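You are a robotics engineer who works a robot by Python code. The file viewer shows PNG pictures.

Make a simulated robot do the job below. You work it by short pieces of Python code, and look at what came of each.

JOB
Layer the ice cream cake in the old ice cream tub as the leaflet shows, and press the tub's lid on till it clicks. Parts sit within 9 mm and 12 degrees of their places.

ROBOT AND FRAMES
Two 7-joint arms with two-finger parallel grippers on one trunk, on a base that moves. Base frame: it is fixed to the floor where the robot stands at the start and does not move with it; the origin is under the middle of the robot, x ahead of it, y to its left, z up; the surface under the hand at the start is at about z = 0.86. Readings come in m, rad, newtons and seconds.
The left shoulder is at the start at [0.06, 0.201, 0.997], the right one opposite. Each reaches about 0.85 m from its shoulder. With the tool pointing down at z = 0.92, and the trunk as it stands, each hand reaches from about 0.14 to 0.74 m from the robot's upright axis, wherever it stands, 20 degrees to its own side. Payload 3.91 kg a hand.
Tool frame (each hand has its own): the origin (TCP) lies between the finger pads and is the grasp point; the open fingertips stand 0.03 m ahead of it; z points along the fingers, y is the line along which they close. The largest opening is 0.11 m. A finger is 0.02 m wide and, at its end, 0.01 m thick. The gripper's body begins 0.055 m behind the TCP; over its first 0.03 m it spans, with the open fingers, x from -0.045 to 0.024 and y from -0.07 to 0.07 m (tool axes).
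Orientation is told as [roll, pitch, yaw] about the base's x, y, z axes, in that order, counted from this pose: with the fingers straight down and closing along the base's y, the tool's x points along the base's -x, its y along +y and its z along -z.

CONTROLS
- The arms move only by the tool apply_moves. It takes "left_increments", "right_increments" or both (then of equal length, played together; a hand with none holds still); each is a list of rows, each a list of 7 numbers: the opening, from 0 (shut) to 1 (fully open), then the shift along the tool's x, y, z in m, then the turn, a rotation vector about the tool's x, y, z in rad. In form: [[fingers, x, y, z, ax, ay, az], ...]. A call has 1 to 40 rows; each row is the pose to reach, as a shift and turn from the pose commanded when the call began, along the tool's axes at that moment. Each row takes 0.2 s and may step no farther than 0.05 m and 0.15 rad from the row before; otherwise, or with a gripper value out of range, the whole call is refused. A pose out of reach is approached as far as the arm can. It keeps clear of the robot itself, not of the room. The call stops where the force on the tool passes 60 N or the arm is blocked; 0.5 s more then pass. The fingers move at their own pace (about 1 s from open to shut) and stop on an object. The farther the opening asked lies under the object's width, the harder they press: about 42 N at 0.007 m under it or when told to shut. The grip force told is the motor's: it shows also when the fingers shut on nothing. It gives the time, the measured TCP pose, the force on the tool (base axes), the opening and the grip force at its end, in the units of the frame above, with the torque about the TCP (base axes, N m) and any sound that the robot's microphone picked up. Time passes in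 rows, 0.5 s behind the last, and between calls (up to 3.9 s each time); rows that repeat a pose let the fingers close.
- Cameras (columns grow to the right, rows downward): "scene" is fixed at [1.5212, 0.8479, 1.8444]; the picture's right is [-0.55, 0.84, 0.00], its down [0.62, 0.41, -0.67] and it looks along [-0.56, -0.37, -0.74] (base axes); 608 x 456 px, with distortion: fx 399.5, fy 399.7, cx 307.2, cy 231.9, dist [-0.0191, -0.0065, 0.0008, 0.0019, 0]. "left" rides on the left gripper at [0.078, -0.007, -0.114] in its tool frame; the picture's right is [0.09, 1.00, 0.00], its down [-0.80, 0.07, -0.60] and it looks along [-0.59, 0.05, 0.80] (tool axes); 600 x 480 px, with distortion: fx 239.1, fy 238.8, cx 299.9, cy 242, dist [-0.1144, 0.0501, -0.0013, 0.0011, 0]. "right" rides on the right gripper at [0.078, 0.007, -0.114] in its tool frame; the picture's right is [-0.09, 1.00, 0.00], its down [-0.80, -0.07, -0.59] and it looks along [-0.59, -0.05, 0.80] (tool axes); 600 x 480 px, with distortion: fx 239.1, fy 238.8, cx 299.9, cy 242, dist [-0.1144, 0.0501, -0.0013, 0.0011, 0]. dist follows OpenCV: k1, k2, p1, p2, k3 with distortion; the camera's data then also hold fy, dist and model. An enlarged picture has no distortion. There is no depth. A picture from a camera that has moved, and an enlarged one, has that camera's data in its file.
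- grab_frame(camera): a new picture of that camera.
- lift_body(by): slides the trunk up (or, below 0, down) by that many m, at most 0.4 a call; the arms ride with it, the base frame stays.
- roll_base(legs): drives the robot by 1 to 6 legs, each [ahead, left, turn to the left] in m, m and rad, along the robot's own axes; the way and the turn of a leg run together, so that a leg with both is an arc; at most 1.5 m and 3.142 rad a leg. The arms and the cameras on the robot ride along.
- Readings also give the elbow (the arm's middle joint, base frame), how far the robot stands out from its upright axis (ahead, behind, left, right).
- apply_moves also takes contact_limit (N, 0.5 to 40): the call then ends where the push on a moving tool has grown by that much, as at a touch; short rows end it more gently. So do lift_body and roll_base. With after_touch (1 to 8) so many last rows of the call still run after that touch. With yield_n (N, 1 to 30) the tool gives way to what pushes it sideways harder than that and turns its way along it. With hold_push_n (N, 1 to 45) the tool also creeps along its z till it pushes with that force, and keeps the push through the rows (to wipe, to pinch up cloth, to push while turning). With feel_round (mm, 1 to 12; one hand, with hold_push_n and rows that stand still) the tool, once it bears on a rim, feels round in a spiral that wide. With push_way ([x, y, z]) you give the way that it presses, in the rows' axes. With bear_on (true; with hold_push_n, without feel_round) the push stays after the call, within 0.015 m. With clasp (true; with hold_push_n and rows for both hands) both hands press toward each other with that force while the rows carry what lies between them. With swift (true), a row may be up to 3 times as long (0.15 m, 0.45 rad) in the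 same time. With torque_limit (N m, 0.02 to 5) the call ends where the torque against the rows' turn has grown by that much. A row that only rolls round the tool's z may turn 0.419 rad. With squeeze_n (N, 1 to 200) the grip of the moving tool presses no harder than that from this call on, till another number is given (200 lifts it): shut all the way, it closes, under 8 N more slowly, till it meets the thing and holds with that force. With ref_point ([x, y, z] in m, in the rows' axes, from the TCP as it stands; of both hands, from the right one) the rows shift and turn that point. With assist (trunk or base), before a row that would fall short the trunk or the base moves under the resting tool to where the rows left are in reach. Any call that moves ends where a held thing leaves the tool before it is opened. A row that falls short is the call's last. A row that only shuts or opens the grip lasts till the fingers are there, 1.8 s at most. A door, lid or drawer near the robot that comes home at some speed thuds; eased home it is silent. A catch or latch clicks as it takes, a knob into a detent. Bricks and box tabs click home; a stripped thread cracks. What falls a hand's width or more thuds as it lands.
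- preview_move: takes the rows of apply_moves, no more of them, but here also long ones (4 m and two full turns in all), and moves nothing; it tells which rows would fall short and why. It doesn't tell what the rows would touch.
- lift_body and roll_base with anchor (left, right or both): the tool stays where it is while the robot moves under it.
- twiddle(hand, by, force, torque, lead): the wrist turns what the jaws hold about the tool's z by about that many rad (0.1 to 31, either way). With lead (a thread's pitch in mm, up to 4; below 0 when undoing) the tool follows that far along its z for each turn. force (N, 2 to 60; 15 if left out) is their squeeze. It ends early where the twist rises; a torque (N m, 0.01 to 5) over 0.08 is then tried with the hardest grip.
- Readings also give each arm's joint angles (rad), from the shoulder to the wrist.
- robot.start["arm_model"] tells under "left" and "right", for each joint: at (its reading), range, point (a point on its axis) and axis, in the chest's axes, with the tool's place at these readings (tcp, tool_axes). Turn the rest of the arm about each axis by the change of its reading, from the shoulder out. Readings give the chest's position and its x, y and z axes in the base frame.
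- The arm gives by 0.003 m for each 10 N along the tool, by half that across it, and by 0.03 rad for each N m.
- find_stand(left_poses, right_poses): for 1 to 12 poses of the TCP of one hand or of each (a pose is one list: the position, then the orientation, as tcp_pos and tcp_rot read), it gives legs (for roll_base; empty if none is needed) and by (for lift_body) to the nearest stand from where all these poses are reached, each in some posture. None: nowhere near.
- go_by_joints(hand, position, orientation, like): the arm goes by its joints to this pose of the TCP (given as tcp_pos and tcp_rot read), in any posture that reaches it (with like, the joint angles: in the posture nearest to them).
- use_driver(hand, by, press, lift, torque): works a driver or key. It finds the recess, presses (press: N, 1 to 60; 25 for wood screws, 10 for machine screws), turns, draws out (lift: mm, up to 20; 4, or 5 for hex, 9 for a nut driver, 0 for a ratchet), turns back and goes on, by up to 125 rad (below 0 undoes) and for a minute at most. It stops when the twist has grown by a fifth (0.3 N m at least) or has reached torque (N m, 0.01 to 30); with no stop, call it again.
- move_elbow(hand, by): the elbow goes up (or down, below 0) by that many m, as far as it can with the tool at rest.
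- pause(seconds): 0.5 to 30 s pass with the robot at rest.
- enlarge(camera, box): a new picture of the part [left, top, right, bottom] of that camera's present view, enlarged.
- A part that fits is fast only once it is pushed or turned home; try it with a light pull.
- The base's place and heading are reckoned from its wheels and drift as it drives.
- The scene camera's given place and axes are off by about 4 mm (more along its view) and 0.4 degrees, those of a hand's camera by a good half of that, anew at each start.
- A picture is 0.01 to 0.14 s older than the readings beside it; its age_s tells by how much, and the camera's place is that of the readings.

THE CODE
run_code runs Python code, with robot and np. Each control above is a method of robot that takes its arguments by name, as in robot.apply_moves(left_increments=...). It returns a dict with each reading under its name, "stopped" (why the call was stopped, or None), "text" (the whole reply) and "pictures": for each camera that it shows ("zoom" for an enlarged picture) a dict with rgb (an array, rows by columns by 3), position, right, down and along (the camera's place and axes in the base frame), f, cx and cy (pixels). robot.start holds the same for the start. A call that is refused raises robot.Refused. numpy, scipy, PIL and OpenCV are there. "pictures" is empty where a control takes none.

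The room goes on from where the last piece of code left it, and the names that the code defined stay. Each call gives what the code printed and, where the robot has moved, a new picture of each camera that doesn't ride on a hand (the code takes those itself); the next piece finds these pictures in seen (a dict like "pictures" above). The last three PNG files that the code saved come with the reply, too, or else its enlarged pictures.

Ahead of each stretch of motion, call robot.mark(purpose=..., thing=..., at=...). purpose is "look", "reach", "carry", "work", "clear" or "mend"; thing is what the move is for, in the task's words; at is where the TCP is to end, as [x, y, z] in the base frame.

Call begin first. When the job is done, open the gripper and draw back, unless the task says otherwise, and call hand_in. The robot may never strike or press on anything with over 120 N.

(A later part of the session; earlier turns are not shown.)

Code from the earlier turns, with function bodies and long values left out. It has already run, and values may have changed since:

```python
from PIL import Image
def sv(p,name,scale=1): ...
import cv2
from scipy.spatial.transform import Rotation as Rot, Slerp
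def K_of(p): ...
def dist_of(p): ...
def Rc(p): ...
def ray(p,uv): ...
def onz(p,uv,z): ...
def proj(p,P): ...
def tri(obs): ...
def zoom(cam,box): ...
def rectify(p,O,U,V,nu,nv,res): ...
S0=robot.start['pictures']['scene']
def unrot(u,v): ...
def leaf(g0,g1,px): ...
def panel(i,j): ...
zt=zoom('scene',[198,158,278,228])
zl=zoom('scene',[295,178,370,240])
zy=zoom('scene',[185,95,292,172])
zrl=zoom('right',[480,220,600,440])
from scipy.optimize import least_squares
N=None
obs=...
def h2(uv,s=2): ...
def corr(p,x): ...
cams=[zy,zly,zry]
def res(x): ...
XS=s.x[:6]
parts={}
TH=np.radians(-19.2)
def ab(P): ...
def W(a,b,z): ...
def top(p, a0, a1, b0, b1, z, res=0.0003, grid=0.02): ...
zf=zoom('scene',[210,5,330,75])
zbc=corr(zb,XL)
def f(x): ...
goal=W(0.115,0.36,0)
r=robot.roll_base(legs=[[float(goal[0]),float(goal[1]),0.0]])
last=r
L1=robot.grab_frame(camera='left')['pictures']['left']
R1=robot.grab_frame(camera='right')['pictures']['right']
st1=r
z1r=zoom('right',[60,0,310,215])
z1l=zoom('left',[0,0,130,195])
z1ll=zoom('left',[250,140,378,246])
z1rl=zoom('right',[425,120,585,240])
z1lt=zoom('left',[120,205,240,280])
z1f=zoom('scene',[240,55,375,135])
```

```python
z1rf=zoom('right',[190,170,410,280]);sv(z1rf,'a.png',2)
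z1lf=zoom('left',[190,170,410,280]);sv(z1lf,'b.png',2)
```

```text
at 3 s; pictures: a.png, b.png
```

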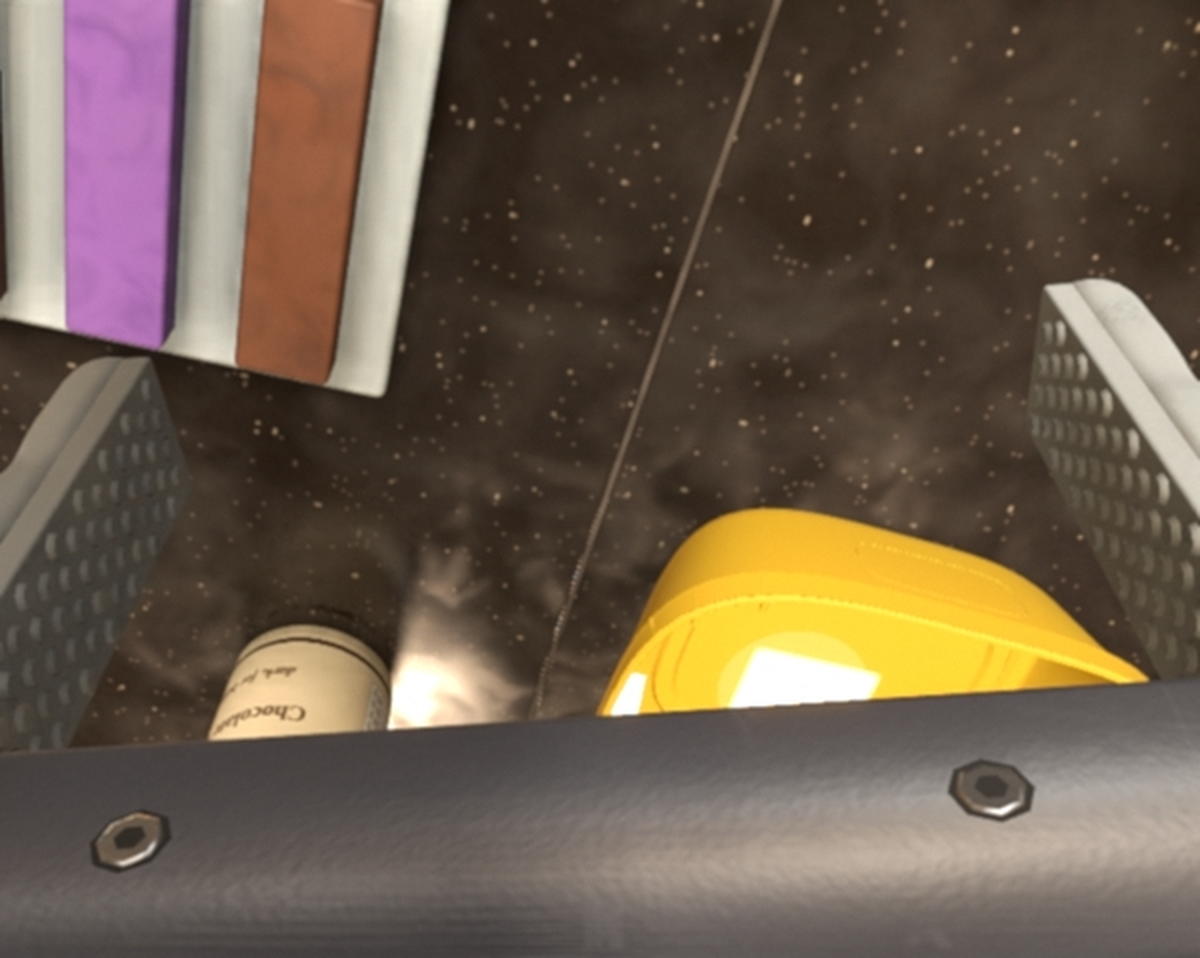

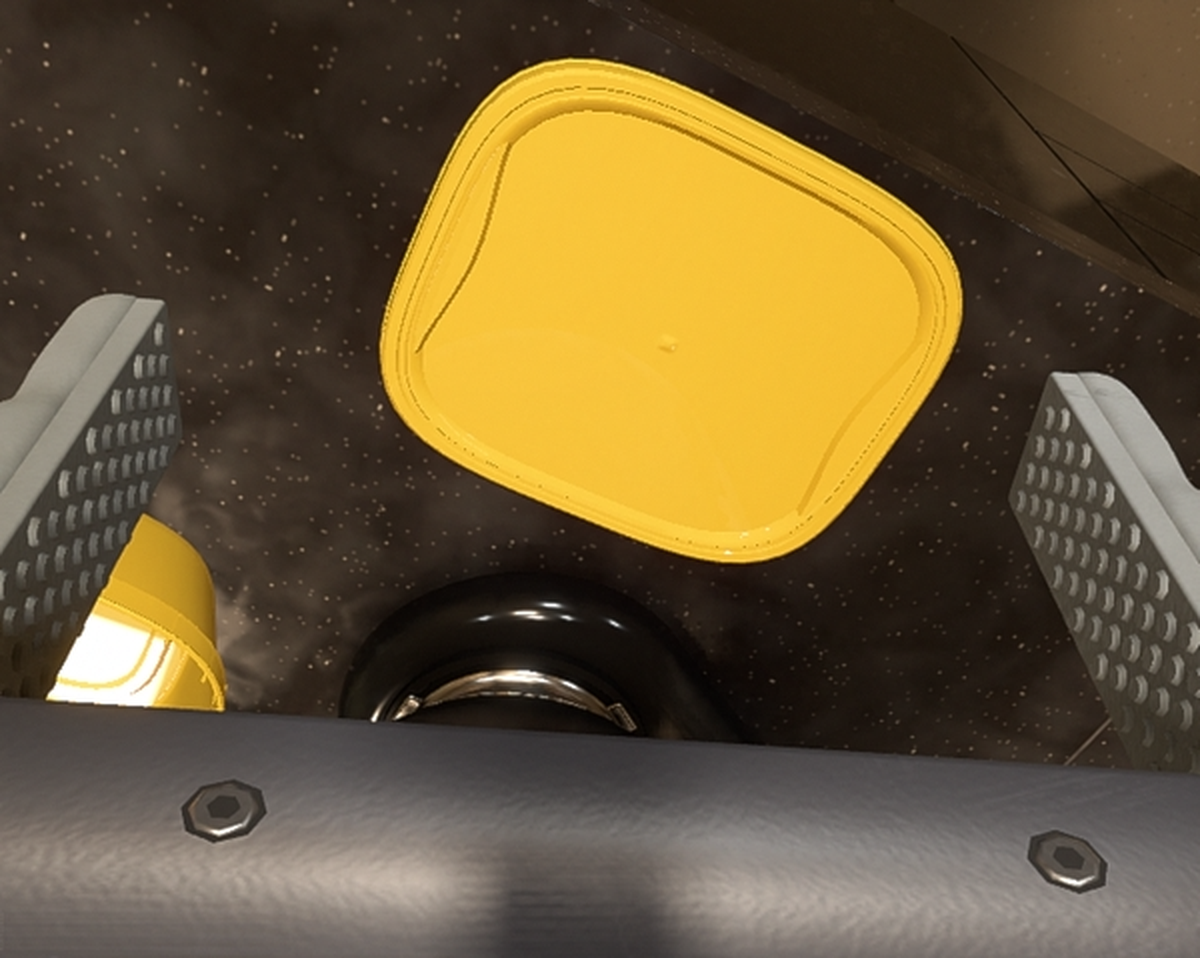

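```python
R0T=np.diag([-1.,1,-1])
def Rt(rpy): return Rot.from_euler('xyz',rpy).as_matrix()@R0T
def pose(r,h): return np.array(r[h+'_tcp_pos'],float),Rt(r[h+'_tcp_rot'])
def mount(p,x):
    q=dict(p);C=Rc(p).T
    q['position']=np.array(p['position'])+C@x[:3]
    C2=C@Rot.from_rotvec(x[3:6]).as_matrix()
    q['right'],q['down'],q['along']=C2.T
    return q
def se2(x):
    return Rot.from_euler('z',x[2]).as_matrix(),np.array([x[0],x[1],0])
def moved(p,x):
    R,t=se2(x);q=dict(p);q['position']=R@p['position']+t
    for k in('right','down','along'): q[k]=R@p[k]
    return q
OB={}
def add(key,tag,p,uv): OB.setdefault(key,[]).append((tag,p,h2(uv)))
for k,v in obs.items():
    for j in range(len(v[0])):
        for c,tag in enumerate(['S','L0','R0']):
            if v[c][j] is not None: add((k,j),tag,cams[c],v[c][j])
nr={'W1':[N,N,(86,331),N],'W2':[N,N,(277,381),(157,348)],'W3':[N,(411,3),(459,429),(342,396)],'W4':[(485,27),(620,67),(633,475),(521,444)],'W5':[(691,93),(817,132),(798,519),(692,490)],'W6':[(885,155),(1005,193),(955,562),(855,535)],
'B1':[N,(89,410),(196,772),(108,756)],'B2':[(167,431),(277,455),(347,806),(260,788)],'B3':[(351,478),(455,503),(492,837),(412,822)],'B4':[(526,523),(625,547),(633,866),(555,852)],'B5':[(692,565),(785,589),(768,895),(693,881)],'B6':[(849,606),(938,629),(897,923),(826,909)]}
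nl={'W4':[N,N,(105,396),N],'W5':[(91,44),(234,110),(297,474),(175,425)],'W6':[(313,147),(447,208),(476,547),(363,502)],'B4':[N,(97,465),(181,797),(84,766)],'B5':[(178,499),(286,541),(341,852),(250,823)],'B6':[(362,571),(463,611),(494,904),(408,877)]}
for d_,tag,p_ in((nr,'R1',z1r),(nl,'L1',z1l)):
    for k,v in d_.items():
        for j,uv in enumerate(v):
            if uv is not None: add((k,j),tag,p_,uv)
for a_ in(('S',zl,(514,457)),('R0',zrl,(1126,211)),('L1',z1ll,(583,543)),('R1',z1rl,(555,533))): add(('lid',0),*a_)
for j,(pr_,ur,pl_,ul) in enumerate([(z1r,(1092,251),z1l,(585,278)),(z1r,(1042,575),z1l,(610,605)),(z1rl,(169,246),z1ll,(115,173)),(z1rl,(26,709),z1ll,(105,650)),(z1rl,(1007,625),z1ll,(1078,713)),(z1rl,(331,85),z1ll,(204,76))]):
    if j==1: continue
    add(('sp',j),'R1',pr_,ur);add(('sp',j),'L1',pl_,ul)
for j,(us,ul) in enumerate([((586,112),(195,388)),((646,109),(246,370)),((715,130),(350,357))]):
    add(('tub',j),'S',zt,us);add(('tub',j),'L1',z1lt,ul)
add(('tub',2),'R1',z1rf,(764,604))
# bottom corners for thickness
add(('W6b',1),'L1',z1l,(466,212));add(('W6b',1),'S',zy,(1097,546))
add(('W6b',2),'L1',z1l,(492,546));add(('W6b',2),'S',zy,(876,640))
add(('B6b',1),'L1',z1l,(493,602));add(('B6b',1),'S',zy,(821,656))
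add(('B6b',2),'L1',z1l,(518,890));add(('B6b',2),'S',zy,(534,779))
add(('lidt',0),'L1',z1ll,(318,211));add(('lidt',0),'S',zl,(451,172))
keys=[k for k in OB if len(OB[k])>1]
st0=robot.start
FT=[('S',zf,st0,'right',(-1,-1),(184,619)),('S',zf,st0,'right',(1,-1),(215,603)),('S',zf,st0,'right',(-1,1),(394,687)),('S',zf,st0,'left',(-1,-1),(815,623)),('S',zf,st0,'left',(1,-1),(847,606)),('S',zf,st0,'left',(-1,1),(1066,698)),
('S',z1f,st1,'right',(-1,-1),(87,499)),('S',z1f,st1,'right',(1,-1),(118,481)),('S',z1f,st1,'right',(-1,1),(311,585)),('S',z1f,st1,'left',(-1,-1),(778,553)),('S',z1f,st1,'left',(-1,1),(1053,651)),
('R1',z1rf,st1,'right',(1,-1),(149,356)),('R1',z1rf,st1,'right',(-1,-1),(191,484)),('R1',z1rf,st1,'right',(1,1),(1044,286)),('R1',z1rf,st1,'right',(-1,1),(1028,420)),
('L1',z1lf,st1,'left',(1,-1),(164,301)),('L1',z1lf,st1,'left',(-1,-1),(182,436)),('L1',z1lf,st1,'left',(1,1),(1053,373)),('L1',z1lf,st1,'left',(-1,1),(1008,499))]
tags=['L0','R0','L1','R1']
def camx(x,tag,p):
    if tag=='S': return corr(p,x[:6])
    q=mount(p,x[6:12] if tag[0]=='L' else x[12:18])
    i=tags.index(tag);q=corr(q,x[24+6*i:30+6*i])
    return moved(q,x[18:21]) if tag[1]=='0' else q
NP=48
def res2(x):
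    X=x[NP:].reshape(-1,3);r=[];cache={}
    def cm(tag,p):
        if id(p) not in cache: cache[id(p)]=camx(x,tag,p)
        return cache[id(p)]
    for k,P in zip(keys,X):
        for tag,p,uv in OB[k]: r+=list((proj(cm(tag,p),P)[0]-uv)/0.8)
    for tag,p,st,h,(sx,sy),uv in FT:
        T,R=pose(st,h);P=T+R@np.array([sx*(.01+x[21]),sy*(.055+x[22]),.03+x[23]])
        if tag=='S':
            if st is st0: R2,t=se2(x[18:21]);P=R2@P+t
            r+=list((proj(cm(tag,p),P)[0]-h2(uv))/1.5)
        else: r+=list((proj(mount(p,x[6:12] if h=='left' else x[12:18]),P)[0]-h2(uv))/1.5)
    r+=list(x[:3]/.01)+list(x[3:6]/.012)
    for c in(1,2): r+=list(x[6*c:6*c+3]/.0025)+list(x[6*c+3:6*c+6]/.004)
    r+=list(x[18:21]/.01)+list(x[21:24]/[.002,.001,.003])
    for i in range(4): r+=list(x[24+6*i:27+6*i]/.0006)+list(x[27+6*i:30+6*i]/.0015)
    return np.array(r)
X0=np.array([tri([(corr(p,XS) if t=='S' else p,uv) for t,p,uv in OB[k]])[0] for k in keys])
x0=np.r_[XS,np.zeros(NP-6),X0.ravel()]
s2=least_squares(res2,x0,x_scale=.01,loss='soft_l1',max_nfev=15)
XB=s2.x;print(s2.cost,len(s2.fun));print(XB[:NP].reshape(-1,6))
PT={k:P for k,P in zip(keys,XB[NP:].reshape(-1,3))}
for k in keys: print(k,ab(PT[k]),[np.abs(proj(camx(XB,t,p),PT[k])[0]-uv).max().round(1).item() for t,p,uv in OB[k]])
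```

```text
104.65854356914667 526
[[ 0.0053  0.0012 -0.0056  0.0002 -0.0034  0.0094]
 [-0.0002 -0.0017 -0.0017 -0.003   0.0003  0.0019]
 [ 0.0013 -0.0032  0.      0.0001 -0.0004 -0.0011]
 [-0.0007  0.0068 -0.001  -0.0004  0.0009  0.0007]
 [-0.     -0.0007 -0.     -0.0002  0.     -0.0008]
 [-0.0002  0.0006  0.0023  0.0001  0.0001  0.0001]
 [-0.0003  0.0003 -0.0001  0.0005 -0.0001 -0.0001]
 [ 0.0001  0.0004 -0.0005  0.0001 -0.0004 -0.0003]]
('W1', 0) [ 0.4192 -0.1541  0.8761] [0.4, 0.8, 0.7]
('W1', 1) [ 0.4193 -0.1212  0.8753] [0.3, 0.4, 0.3]
('W1', 2) [ 0.515  -0.1215  0.8765] [1.8, 0.9, 0.7, 0.4]
('W1', 3) [ 0.5151 -0.1542  0.8762] [0.5, 0.6, 0.1]
('W2', 0) [ 0.4195 -0.1021  0.8766] [0.5, 0.4, 0.6]
('W2', 1) [ 0.4194 -0.0688  0.8756] [0.3, 0.7, 0.4]
('W2', 2) [ 0.515  -0.0691  0.8762] [1.5, 0.4, 0.9, 1.0]
('W2', 3) [ 0.5148 -0.1021  0.877 ] [0.8, 0.3, 0.5, 0.2]
('W3', 0) [ 0.4198 -0.0499  0.8767] [0.2, 0.2, 0.3]
('W3', 1) [ 0.4198 -0.0164  0.8756] [0.8, 1.0, 0.4, 0.2]
('W3', 2) [ 0.5152 -0.0169  0.876 ] [0.8, 0.5, 0.9]
('W3', 3) [ 0.5146 -0.05    0.8771] [1.0, 0.4, 0.8, 1.1]
('W4', 0) [0.4199 0.002  0.8762] [0.4, 0.4, 0.5, 0.1]
('W4', 1) [0.4197 0.0355 0.8756] [0.6, 0.9, 0.7, 0.8]
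('W4', 2) [0.5155 0.0348 0.8757] [0.8, 0.3, 0.7]
('W4', 3) [0.515  0.0011 0.8761] [0.0, 0.0]
('W5', 0) [0.4202 0.054  0.8761] [0.5, 0.2, 0.4, 0.4, 0.3]
('W5', 1) [0.4201 0.0872 0.8757] [0.7, 1.1, 0.5, 0.5, 0.6]
('W5', 2) [0.5156 0.0869 0.8759] [0.9, 0.3, 0.5, 0.9]
('W5', 3) [0.5153 0.0539 0.8767] [0.4, 0.6, 0.4, 0.2]
('W6', 0) [0.4203 0.106  0.876 ] [0.5, 0.6, 0.1, 0.2, 0.4]
('W6', 1) [0.4203 0.1396 0.8757] [0.9, 0.3, 0.8, 0.2, 0.2]
('W6', 2) [0.516  0.139  0.8756] [1.3, 0.1, 0.8, 1.6]
('W6', 3) [0.5158 0.106  0.8767] [0.3, 0.4, 0.3, 0.4]
('B1', 0) [ 0.5355 -0.153   0.8838] [0.7, 0.9, 1.0]
('B1', 1) [ 0.5355 -0.1231  0.8828] [2.5, 0.8, 0.9, 0.4]
('B1', 2) [ 0.651  -0.1234  0.8842] [0.6, 1.0, 0.3, 0.6]
('B1', 3) [ 0.6513 -0.1528  0.8843] [0.2, 0.4, 0.4, 0.2]
('B2', 0) [ 0.5353 -0.1005  0.8841] [0.7, 0.7, 0.9, 0.3]
('B2', 1) [ 0.5353 -0.0709  0.8833] [2.3, 1.0, 0.7, 1.7]
('B2', 2) [ 0.6513 -0.0715  0.8847] [0.2, 0.1, 0.1]
('B2', 3) [ 0.6514 -0.1008  0.8849] [0.6, 0.5, 0.7, 0.9]
('B3', 0) [ 0.5355 -0.0486  0.8835] [0.6, 0.5, 0.5]
('B3', 1) [ 0.5358 -0.0189  0.8831] [1.7, 0.5, 1.7]
('B3', 2) [ 0.6518 -0.02    0.8842] [0.0, 0.1]
('B3', 3) [ 0.6524 -0.0488  0.8844] [0.1, 0.1]
('B4', 0) [0.5359 0.0035 0.8835] [0.8, 0.7, 0.5]
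('B4', 1) [0.5361 0.0331 0.8826] [2.1, 0.8, 1.6, 0.4]
('B4', 2) [0.6518 0.0324 0.8839] [0.4, 0.2, 0.5]
('B4', 3) [0.6521 0.0032 0.8845] [0.1, 0.5, 0.4]
('B5', 0) [0.5358 0.0562 0.8843] [0.8, 0.6, 0.3, 0.3]
('B5', 1) [0.5362 0.0854 0.8836] [1.4, 1.3, 0.7, 0.4]
('B5', 2) [0.6519 0.0846 0.8844] [0.2, 0.2, 0.4]
('B5', 3) [0.6522 0.0554 0.885 ] [0.1, 0.2, 0.2]
('B6', 0) [0.5363 0.1075 0.8837] [1.2, 0.2, 0.6, 0.1]
('B6', 1) [0.5366 0.1372 0.8836] [0.3, 1.0, 0.3, 0.3]
('B6', 2) [0.6523 0.1367 0.8842] [0.3, 0.8, 0.7]
('B6', 3) [0.6525 0.1077 0.885 ] [0.1, 0.1, 0.2]
('M1', 0) [ 0.4344 -0.1939  0.883 ] [0.5, 0.5, 1.0]
('C1', 0) [ 0.4747 -0.1938  0.8761] [0.3, 0.1, 0.3]
('M2', 0) [ 0.5145 -0.1942  0.8832] [0.3, 0.4, 0.3]
('M3', 0) [ 0.5544 -0.1946  0.8828] [0.4, 0.6, 0.4]
('C2', 0) [ 0.5949 -0.1944  0.8764] [0.4, 0.1, 0.3]
('M4', 0) [ 0.6339 -0.1945  0.8829] [0.3, 0.3, 0.3]
('lid', 0) [0.5191 0.5557 0.8636] [0.3, 0.8, 0.2, 0.1]
('sp', 0) [0.4257 0.1655 0.8586] [0.4, 0.4]
('sp', 2) [0.4831 0.4285 0.8582] [0.1, 0.1]
('sp', 3) [0.5941 0.4618 0.8583] [0.1, 0.1]
('sp', 4) [0.514  0.691  0.8582] [0.3, 0.3]
('sp', 5) [0.4522 0.4389 0.8692] [16.7, 4.1]
('tub', 0) [0.6888 0.2514 0.938 ] [0.5, 0.4]
('tub', 1) [0.6765 0.2627 0.9411] [0.6, 0.4]
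('tub', 2) [0.6656 0.2812 0.9401] [0.2, 0.6, 1.0]
('W6b', 1) [0.4205 0.1396 0.8685] [0.1, 0.1]
('W6b', 2) [0.5161 0.1391 0.8694] [0.5, 0.5]
('B6b', 1) [0.5366 0.1365 0.8691] [0.9, 0.7]
('B6b', 2) [0.6529 0.136  0.8694] [0.4, 0.3]
('lidt', 0) [0.4708 0.4705 0.8661] [0.1, 0.1]
at 3 s; pictures: none, as the robot has not moved
```

```python
def CS(p): return corr(p,XB[:6])
def CL(p): return mount(p,XB[6:12])
def CR(p): return mount(p,XB[12:18])
for k in obs:
    parts[k]=ab(np.mean([PT[(k,j)] for j in range(len(obs[k][0]))],0));print(k,parts[k])
rs=[(190,315),(195,282),(215,250),(250,222),(300,195),(400,155),(500,118),(560,100),(620,92),(680,99),(730,118),(768,144),(197,355),(215,398),(400,617),(450,642),(510,655),(570,651),(625,638)]
rl=[(127,640),(130,560),(141,480),(155,425),(180,383),(220,353),(270,337),(330,335),(400,346),(470,366),(900,518),(960,548),(1020,587),(1065,630),(1092,680)]
rr=[(625,672),(660,628),(700,604),(760,593),(830,598),(920,617),(1010,640),(1080,664)]
def se_r(Q,x):
    c,s_=np.cos(x[2]),np.sin(x[2]);d=Q[:,:2]-x[:2];u=d[:,0]*c+d[:,1]*s_;v=-d[:,0]*s_+d[:,1]*c
    m=(np.abs(u/x[3])**x[5]+np.abs(v/x[4])**x[5])**(1/x[5])
    return np.hypot(u,v)*(1-1/m)
def se_pts(x,z,n=200):
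    t=np.linspace(0,2*np.pi,n);u,v=np.cos(t),np.sin(t);m=(np.abs(u/x[3])**x[5]+np.abs(v/x[4])**x[5])**(1/x[5]);u=u/m;v=v/m
    c,s_=np.cos(x[2]),np.sin(x[2]);return np.array([W(x[0]+c*p-s_*q,x[1]+s_*p+c*q,z) for p,q in zip(u,v)])
def f(x):
    Q=np.vstack([ab(onz(camx(XB,t,p),h2(u),x[6])) for t,p,u in(('S',zt,rs),('L1',z1lt,rl),('R1',z1rf,rr))])
    return se_r(Q,x)*1000
o=least_squares(f,[.745,.34,-.04,.085,.1,4.5,.942],x_scale=[.01,.01,.1,.01,.01,1,.01]);TUB=o.x;print(TUB,np.degrees(TUB[2]),o.fun.round(1))
```

```text
W1 [ 0.4672 -0.1377  0.876 ]
W2 [ 0.4672 -0.0855  0.8763]
W3 [ 0.4674 -0.0333  0.8764]
W4 [0.4675 0.0184 0.8759]
W5 [0.4678 0.0705 0.8761]
W6 [0.4681 0.1226 0.876 ]
B1 [ 0.5933 -0.1381  0.8838]
B2 [ 0.5933 -0.0859  0.8843]
B3 [ 0.5939 -0.0341  0.8838]
B4 [0.594  0.0181 0.8837]
B5 [0.594  0.0704 0.8843]
B6 [0.5944 0.1223 0.8841]
M1 [ 0.4344 -0.1939  0.883 ]
C1 [ 0.4747 -0.1938  0.8761]
M2 [ 0.5145 -0.1942  0.8832]
M3 [ 0.5544 -0.1946  0.8828]
C2 [ 0.5949 -0.1944  0.8764]
M4 [ 0.6339 -0.1945  0.8829]
[ 0.7438  0.3423 -0.063   0.0854  0.1012  3.6484  0.9416] -3.607075012373181 [-0.2  0.2  0.7  0.7  0.8  0.5  0.3  0.4  0.1 -0.6 -0.5 -0.6 -0.   0.8 -0.6 -0.9 -0.2  0.1  0.5 -0.7 -0.2 -0.6 -0.7 -0.8 -0.7 -0.1  0.4  0.4 -0.2
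  0.9  0.5  0.1 -0.   0.1 -0.9  0.2  0.9  0.8  0.4  0.1  0.  -1.8]
at 3 s; pictures: none, as the robot has not moved
```

```python
def RY(deg): return Rt([0,0,TH+np.radians(deg)])   # yaw relative to the tray's axes
CMD={h:[np.array(last[h+'_tcp_pos'],float),Rt([0,0,-0.008]),0.11] for h in('left','right')}
def plan(h,wps,v=0.042,w=0.14,blend=0.04,vend=0.25,acc=0.3):
    """wps: (abz, R or yaw deg or None, opening m or None). Gives a list of (p,R,opening), one per row"""
    P=[CMD[h][0]];Rs=[CMD[h][1]];G=[CMD[h][2]]
    for q,R,g in wps:
        P.append(W(*q));Rs.append(Rs[-1] if R is None else (RY(R) if np.isscalar(R) else R));G.append(G[-1] if g is None else g)
    P=np.array(P);n=len(P);Ls=np.linalg.norm(np.diff(P,axis=0),axis=1)+1e-9
    u=np.linspace(0,n-1,400*(n-1)+1)
    pos=np.stack([np.interp(u,np.arange(n),P[:,i]) for i in range(3)],1)
    for i in range(1,n-1):
        bl=blend[i-1] if hasattr(blend,'__len__') else blend
        f0=min(bl/Ls[i-1],.5 if i>1 else .8);f1=min(bl/Ls[i],.5 if i<n-2 else .8)
        if bl<=0: continue
        k=(u>=i-f0)&(u<=i+f1);t=np.where(u[k]<i,(u[k]-i+f0)/f0/2,.5+(u[k]-i)/f1/2)[:,None]
        a_=P[i]+(P[i-1]-P[i])*f0;b_=P[i]+(P[i+1]-P[i])*f1
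        pos[k]=(1-t)**2*a_+2*t*(1-t)*P[i]+t*t*b_
    sl=Slerp(np.arange(n),Rot.from_matrix(np.array(Rs)));rr_=sl(u)
    ds=np.maximum(np.linalg.norm(np.diff(pos,axis=0),axis=1)/v,(rr_[1:]*rr_[:-1].inv()).magnitude()/w)+1e-9
    S=np.r_[0,np.cumsum(ds)];Sm=(S[1:]+S[:-1])/2
    sp=np.minimum(1,np.minimum(np.sqrt(2*acc*Sm+.01),np.sqrt(2*vend*(S[-1]-Sm)+.004)))
    T=np.r_[0,np.cumsum(ds/sp)];m=max(1,int(np.ceil(T[-1])))
    uu=np.interp(np.arange(1,m+1)/m*T[-1],T,u)
    return [(np.array([np.interp(x,u,pos[:,i]) for i in range(3)]),sl(min(x,n-1)).as_matrix(),G[min(int(np.ceil(x-1e-9)),n-1)]) for x in uu]
def rows(h,tr):
    p0,R0_,_=CMD[h]
    return [[float(np.clip(g/.11,0,1))]+(R0_.T@(p-p0)).tolist()+Rot.from_matrix(R0_.T@R).as_rotvec().tolist() for p,R,g in tr]
def show(r,h):
    p,R=pose(r,h)
    extra=[l for l in r['text'].split('\n') if not any(l.startswith(k) for k in('t:','left_','right_','trunk tr','robot x','stands','chest'))]
    print(f"t={r['t']} {h} abz",ab(p),'err mm',(1000*(ab(p)-ab(CMD[h][0]))).round(1),'rot err',Rot.from_matrix(R@CMD[h][1].T).as_rotvec().round(3),'F',r[h+'_force'],'w',r[h+'_width'],'g',r[h+'_grasp_force'],'stop',r['stopped'],extra)
def run(h,tr,**kw):
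    global last
    r=robot.apply_moves(**{h+'_increments':rows(h,tr)},**kw);last=r
    CMD[h]=list(tr[-1])
    if r['stopped']: CMD[h][0]=pose(r,h)[0]
    show(r,h);return r
def go(h,wps,pk={},**kw): return run(h,plan(h,wps,**pk),**kw)
def grip(h,g,n=1,**kw): return run(h,[(CMD[h][0],CMD[h][1],g)]*n,**kw)
def prev(h,wps,pk={}):
    tr=plan(h,wps,**pk);tr=tr[::-1][::int(np.ceil(len(tr)/40))][::-1]
    r=robot.preview_move(**{h+'_increments':rows(h,tr)});print(len(tr),r['text']);return r
def tubp(u,v,z):
    c,s_=np.cos(TUB[2]),np.sin(TUB[2]);return np.array([TUB[0]+c*u-s_*v,TUB[1]+s_*u+c*v,z])
def at(k,z): return np.array([parts[k][0],parts[k][1],z])
ty=np.degrees(TUB[2])
r=prev('right',[(at('W6',.96),0,.042),(at('W6',.9),0,None),(at('W6',1.0),0,None),(tubp(0,.04,1.0),ty,None),(tubp(0,.04,.893),ty,None)])
print(r.keys())
r=prev('right',[(at('B1',.96),0,.042),(at('B1',.9),0,None),(at('B1',1.0),0,None),(tubp(0.036,0,1.01),ty+90,None),(tubp(0.036,0,.90),ty+90,None)])
r=prev('right',[(at('M4',.96),0,.042),(at('M4',.9),0,None),(at('M4',1.0),0,None),(tubp(0.036,.04,1.0),ty,None),(tubp(0.036,.04,.94),ty,None)])
```

```text
22 every row is in reach
dict_keys(['stopped', 'text', 'every row is in reach', 'pictures'])
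30 every row is in reach
32 every row is in reach
at 3 s; pictures: scene
```

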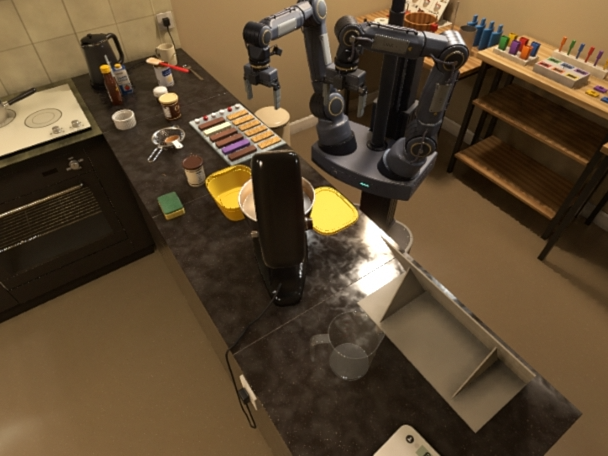

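```python
robot.mark(purpose='reach',thing='wafer',at=W(*at('W6',.9)).tolist())
r=go('right',[(at('W6',.97),0,.043),(at('W6',.918),0,None)])
print(r['right_joint angles'],r['right_elbow'],r['chest position'])
def box(c,yaw,la,lb,z):
    cs,sn=np.cos(np.radians(yaw)),np.sin(np.radians(yaw))
    return np.array([W(c[0]+cs*u-sn*v,c[1]+sn*u+cs*v,z) for u,v in((-la/2,-lb/2),(-la/2,lb/2),(la/2,lb/2),(la/2,-lb/2),(-la/2,-lb/2))])
def tips(r,h):
    T,R=pose(r,h);w=r[h+'_width']/2
    return [np.array([T+R@np.array([x,s_*y,.03]) for x,y in((-.01,w),(.01,w),(.01,w+.01),(-.01,w+.01),(-.01,w))]) for s_ in(-1,1)]
def ovl(p,lines,name,s=2):
    im=np.array(Image.fromarray(p['rgb']).resize((p['rgb'].shape[1]*s,p['rgb'].shape[0]*s),Image.LANCZOS))
    for L in lines:
        q=(proj(p,L)+.5)*s-.5;cv2.polylines(im,[np.round(q*16).astype(np.int32)],False,(0,120,255),1,cv2.LINE_AA,4)
    Image.fromarray(im).save(name);return im
def zoomat(cam,P,half):
    p=CS(S0) if cam=='scene' else robot.grab_frame(camera=cam)['pictures'][cam]
    u,v=proj(p,P)[0];h_,w_=p['rgb'].shape[:2]
    z=zoom(cam,[max(0,u-half),max(0,v-half*.78),min(w_,u+half),min(h_,v+half*.78)])
    return {'scene':CS,'left':CL,'right':CR}[cam](z)
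ln=[box(parts[k],0,.096,.033,.876) for k in('W5','W6')]+tips(r,'right')
ovl(zoomat('right',W(*at('W6',.88)),110),ln,'a.png');ovl(zoomat('scene',W(*at('W6',.89)),28),ln,'b.png');ovl(zoomat('left',W(*at('W6',.89)),55),ln,'c.png');
```

```text
t=5.7 right abz [0.4671 0.1227 0.9186] err mm [-1.   0.1  0.6] rot err [0.003 0.002 0.006] F [1.2, -0.1, 0.8] w 0.0431 g 0.1 stop None ["right joints allow a turn about the tool's z of: [2.967, -3.142]"]
[0.487, -0.134, 0.051, 2.269, -0.398, 0.899, 0.119] [0.2419, 0.0137, 1.3206] [0.227, 0.3093, 0.9964]
at 6 s; pictures: scene, a.png, b.png, c.png
```

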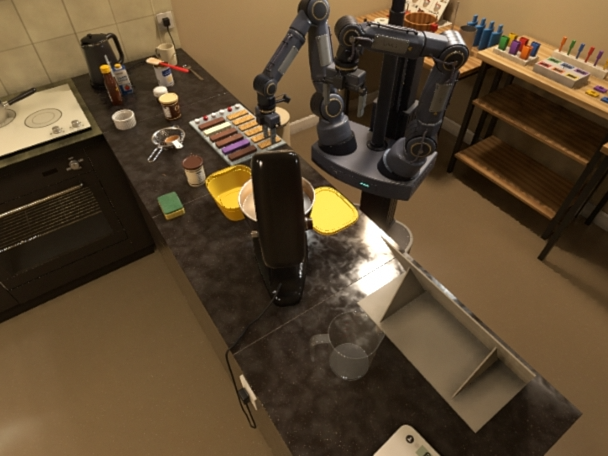

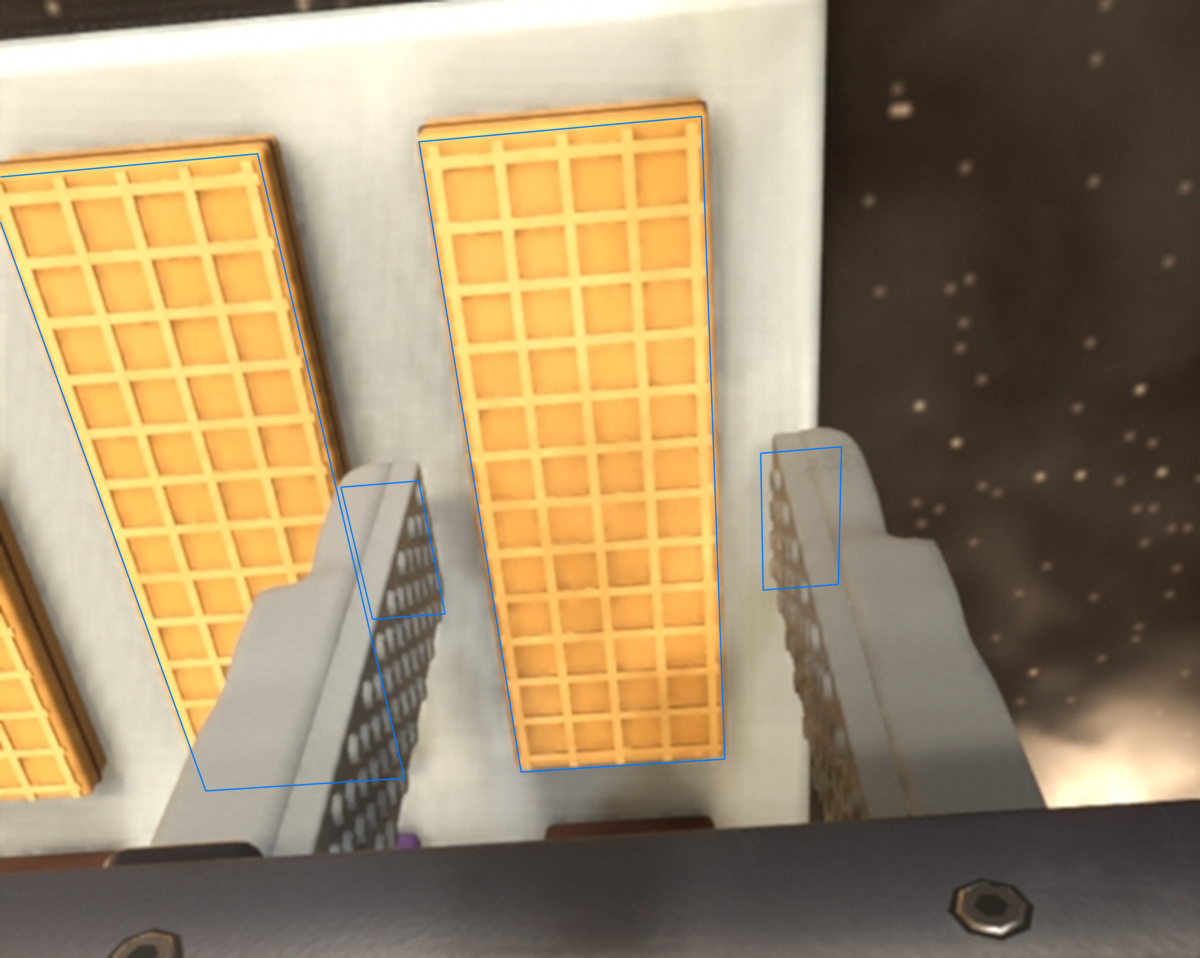

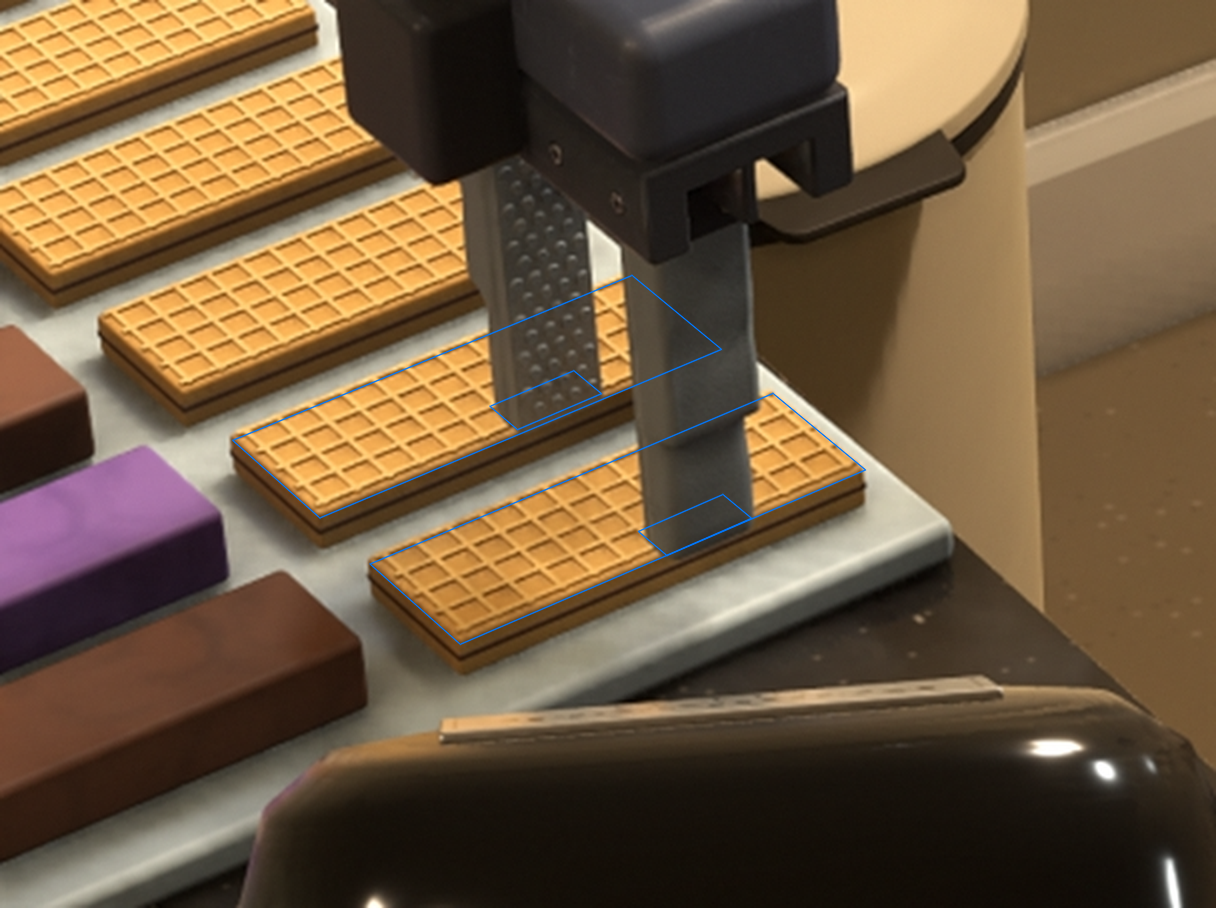

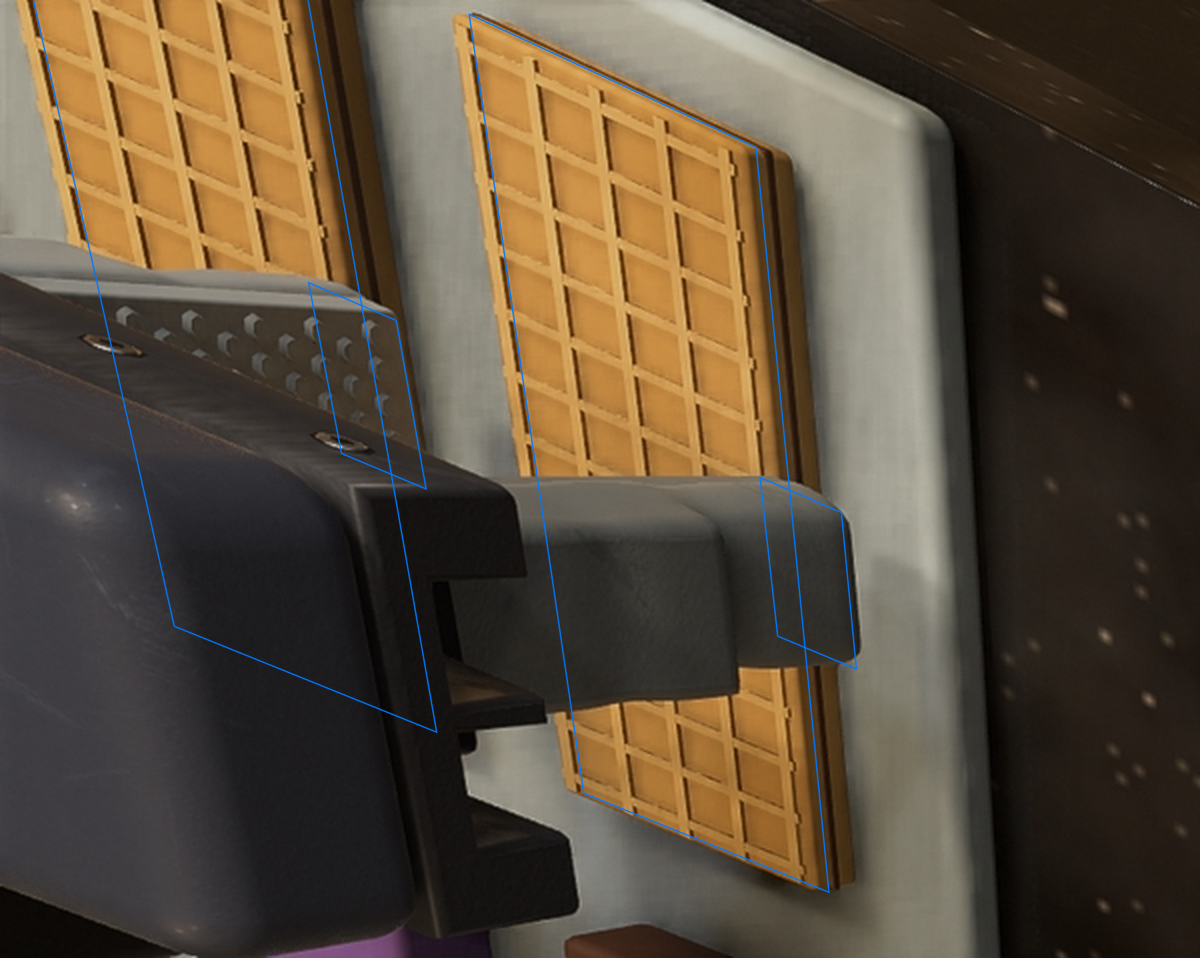

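```python
CMD['right'][1]=Rot.from_rotvec([0.001,0.001,0.003]).as_matrix()@CMD['right'][1]
r=go('right',[(at('W6',.8995),0,None)],contact_limit=4)
r=grip('right',0.0,squeeze_n=10)
print(r['text'])
ovl(zoomat('scene',W(*at('W6',.88)),22),tips(r,'right'),'b.png');
```

```text
t=6.8 right abz [0.4672 0.1223 0.9003] err mm [-0.9 -0.3  0.8] rot err [ 0.004  0.005 -0.006] F [0.0, 0.0, 0.3] w 0.0431 g 0.0 stop None ["right joints allow a turn about the tool's z of: [2.793, -3.142]"]
t=8.2 right abz [0.4683 0.1221 0.9003] err mm [ 0.2 -0.5  0.8] rot err [-0.005  0.002 -0.003] F [0.6, 0.0, 2.2] w 0.0332 g 9.0 stop None ["right joints allow a turn about the tool's z of: [2.793, -3.142]"]
t: 8.2
left_tcp_pos: [0.5342, 0.3169, 1.1981]
left_tcp_rot: [0.001, 0.001, -0.008]
left_force: [0.2, -0.2, -0.8]
left_mean force: [0.27, 0.0, 0.21]
left_wrist_torque: [0.05, 0.0, 0.01]
left_width: 0.1101
left_grasp_force: 0.1
left_joint angles: [-1.122, 0.284, -0.283, 1.323, -0.157, 1.806, 0.822]
left_elbow: [0.3301, 0.5423, 1.3302]
right_tcp_pos: [0.4824, -0.0387, 0.9003]
right_tcp_rot: [-0.005, 0.0, -0.338]
right_force: [0.6, 0.0, 2.2]
right_mean force: [0.16, -0.01, 0.3]
right_wrist_torque: [0.01, 0.0, 0.01]
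right_width: 0.0332
right_grasp_force: 9.0
right_joint angles: [0.499, -0.093, 0.04, 2.297, -0.431, 0.824, 0.15]
right_elbow: [0.2572, 0.0068, 1.3213]
right joints allow a turn about the tool's z of: [2.793, -3.142]
trunk travel left (down, up): [-0.441, 0.149]
robot x, y, heading: [0.2261, 0.3117, -0.005]
stands out: [0.361, 0.287, 0.309, 0.406]
chest position: [0.227, 0.3094, 0.9964]
chest axes: [[1.0, -0.0088, -0.0008], [0.0088, 1.0, 0.0006], [0.0008, -0.0006, 1.0]]
at 8 s; pictures: scene, b.png
```

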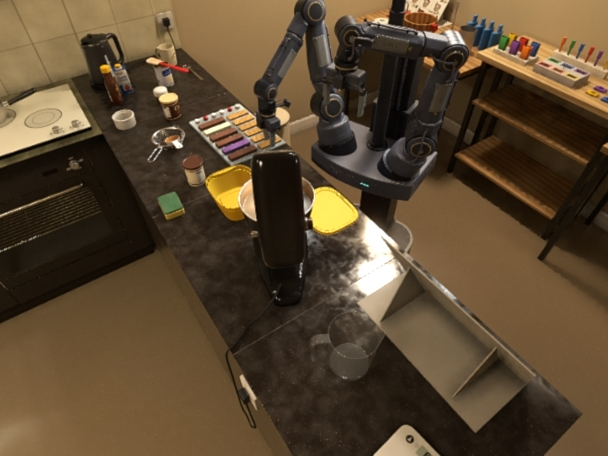

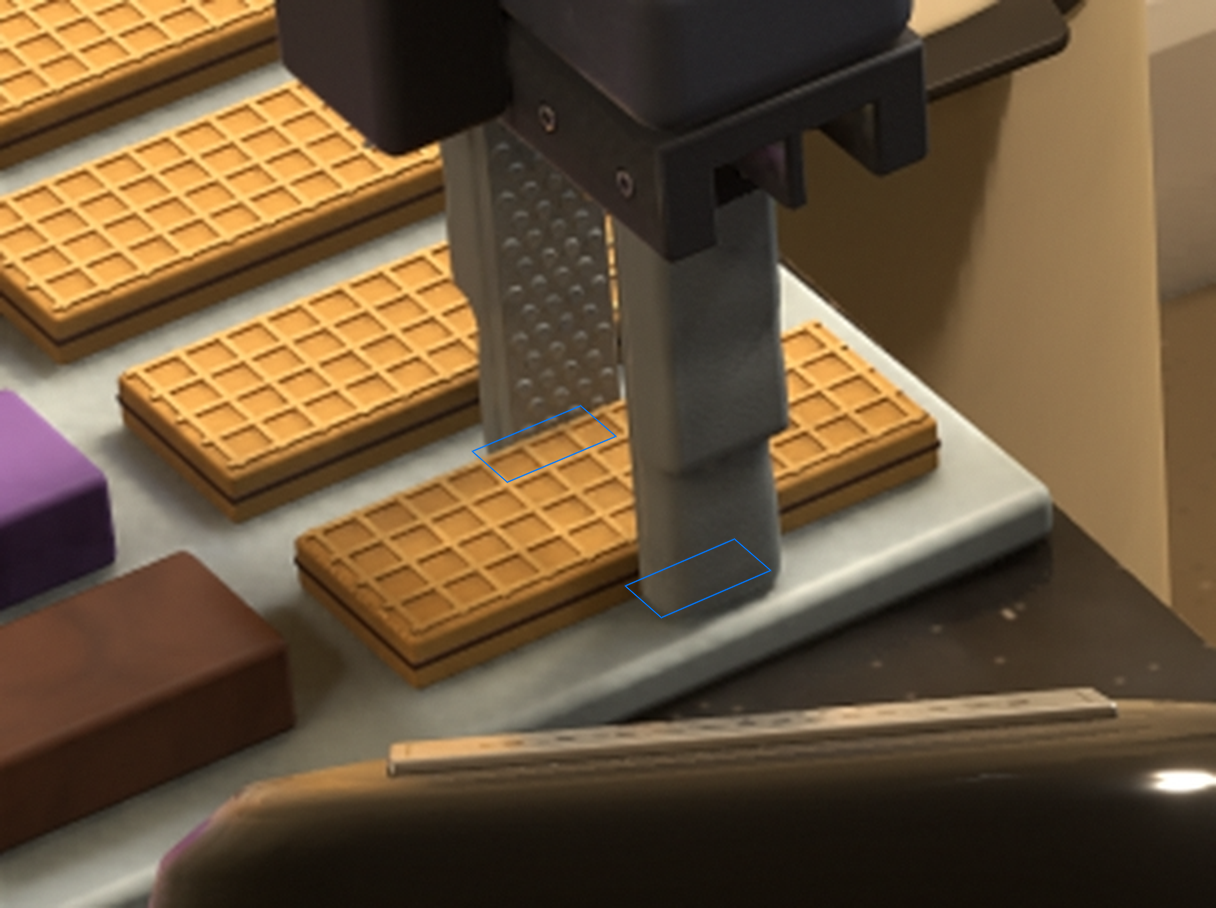

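```python
robot.mark(purpose='carry',thing='wafer',at=W(*tubp(0,-.04,.894)).tolist())
r=go('right',[(at('W6',.99),0,None),(tubp(0,-.04,1.04),ty,None)],pk=dict(blend=.06))
print(r['right_joint angles'],r['right_elbow'],r['chest position']);st2=r
R2=robot.grab_frame(camera='right')['pictures']['right'];sv(R2,'r.png',2)
z2=zoomat('right',W(*tubp(-.01,0,.942)),155)
ovl(z2,[se_pts(TUB,TUB[6])]+tips(r,'right'),'a.png');ovl(zoomat('scene',W(*tubp(0,0,.98)),50),tips(r,'right'),'b.png');
```

```text
t=11.3 right abz [0.7413 0.3004 1.0413] err mm [ 0.1 -1.9  1.3] rot err [ 0.001  0.004 -0.002] F [-0.4, -0.3, -1.4] w 0.0332 g 8.5 stop None ["right joints allow a turn about the tool's z of: [2.618, -3.665]"]
[0.096, 0.658, 0.304, 0.967, -0.529, 1.595, 0.545] [0.4925, -0.0066, 1.241] [0.2268, 0.3093, 0.9964]
at 11 s; pictures: scene, r.png, a.png, b.png
```

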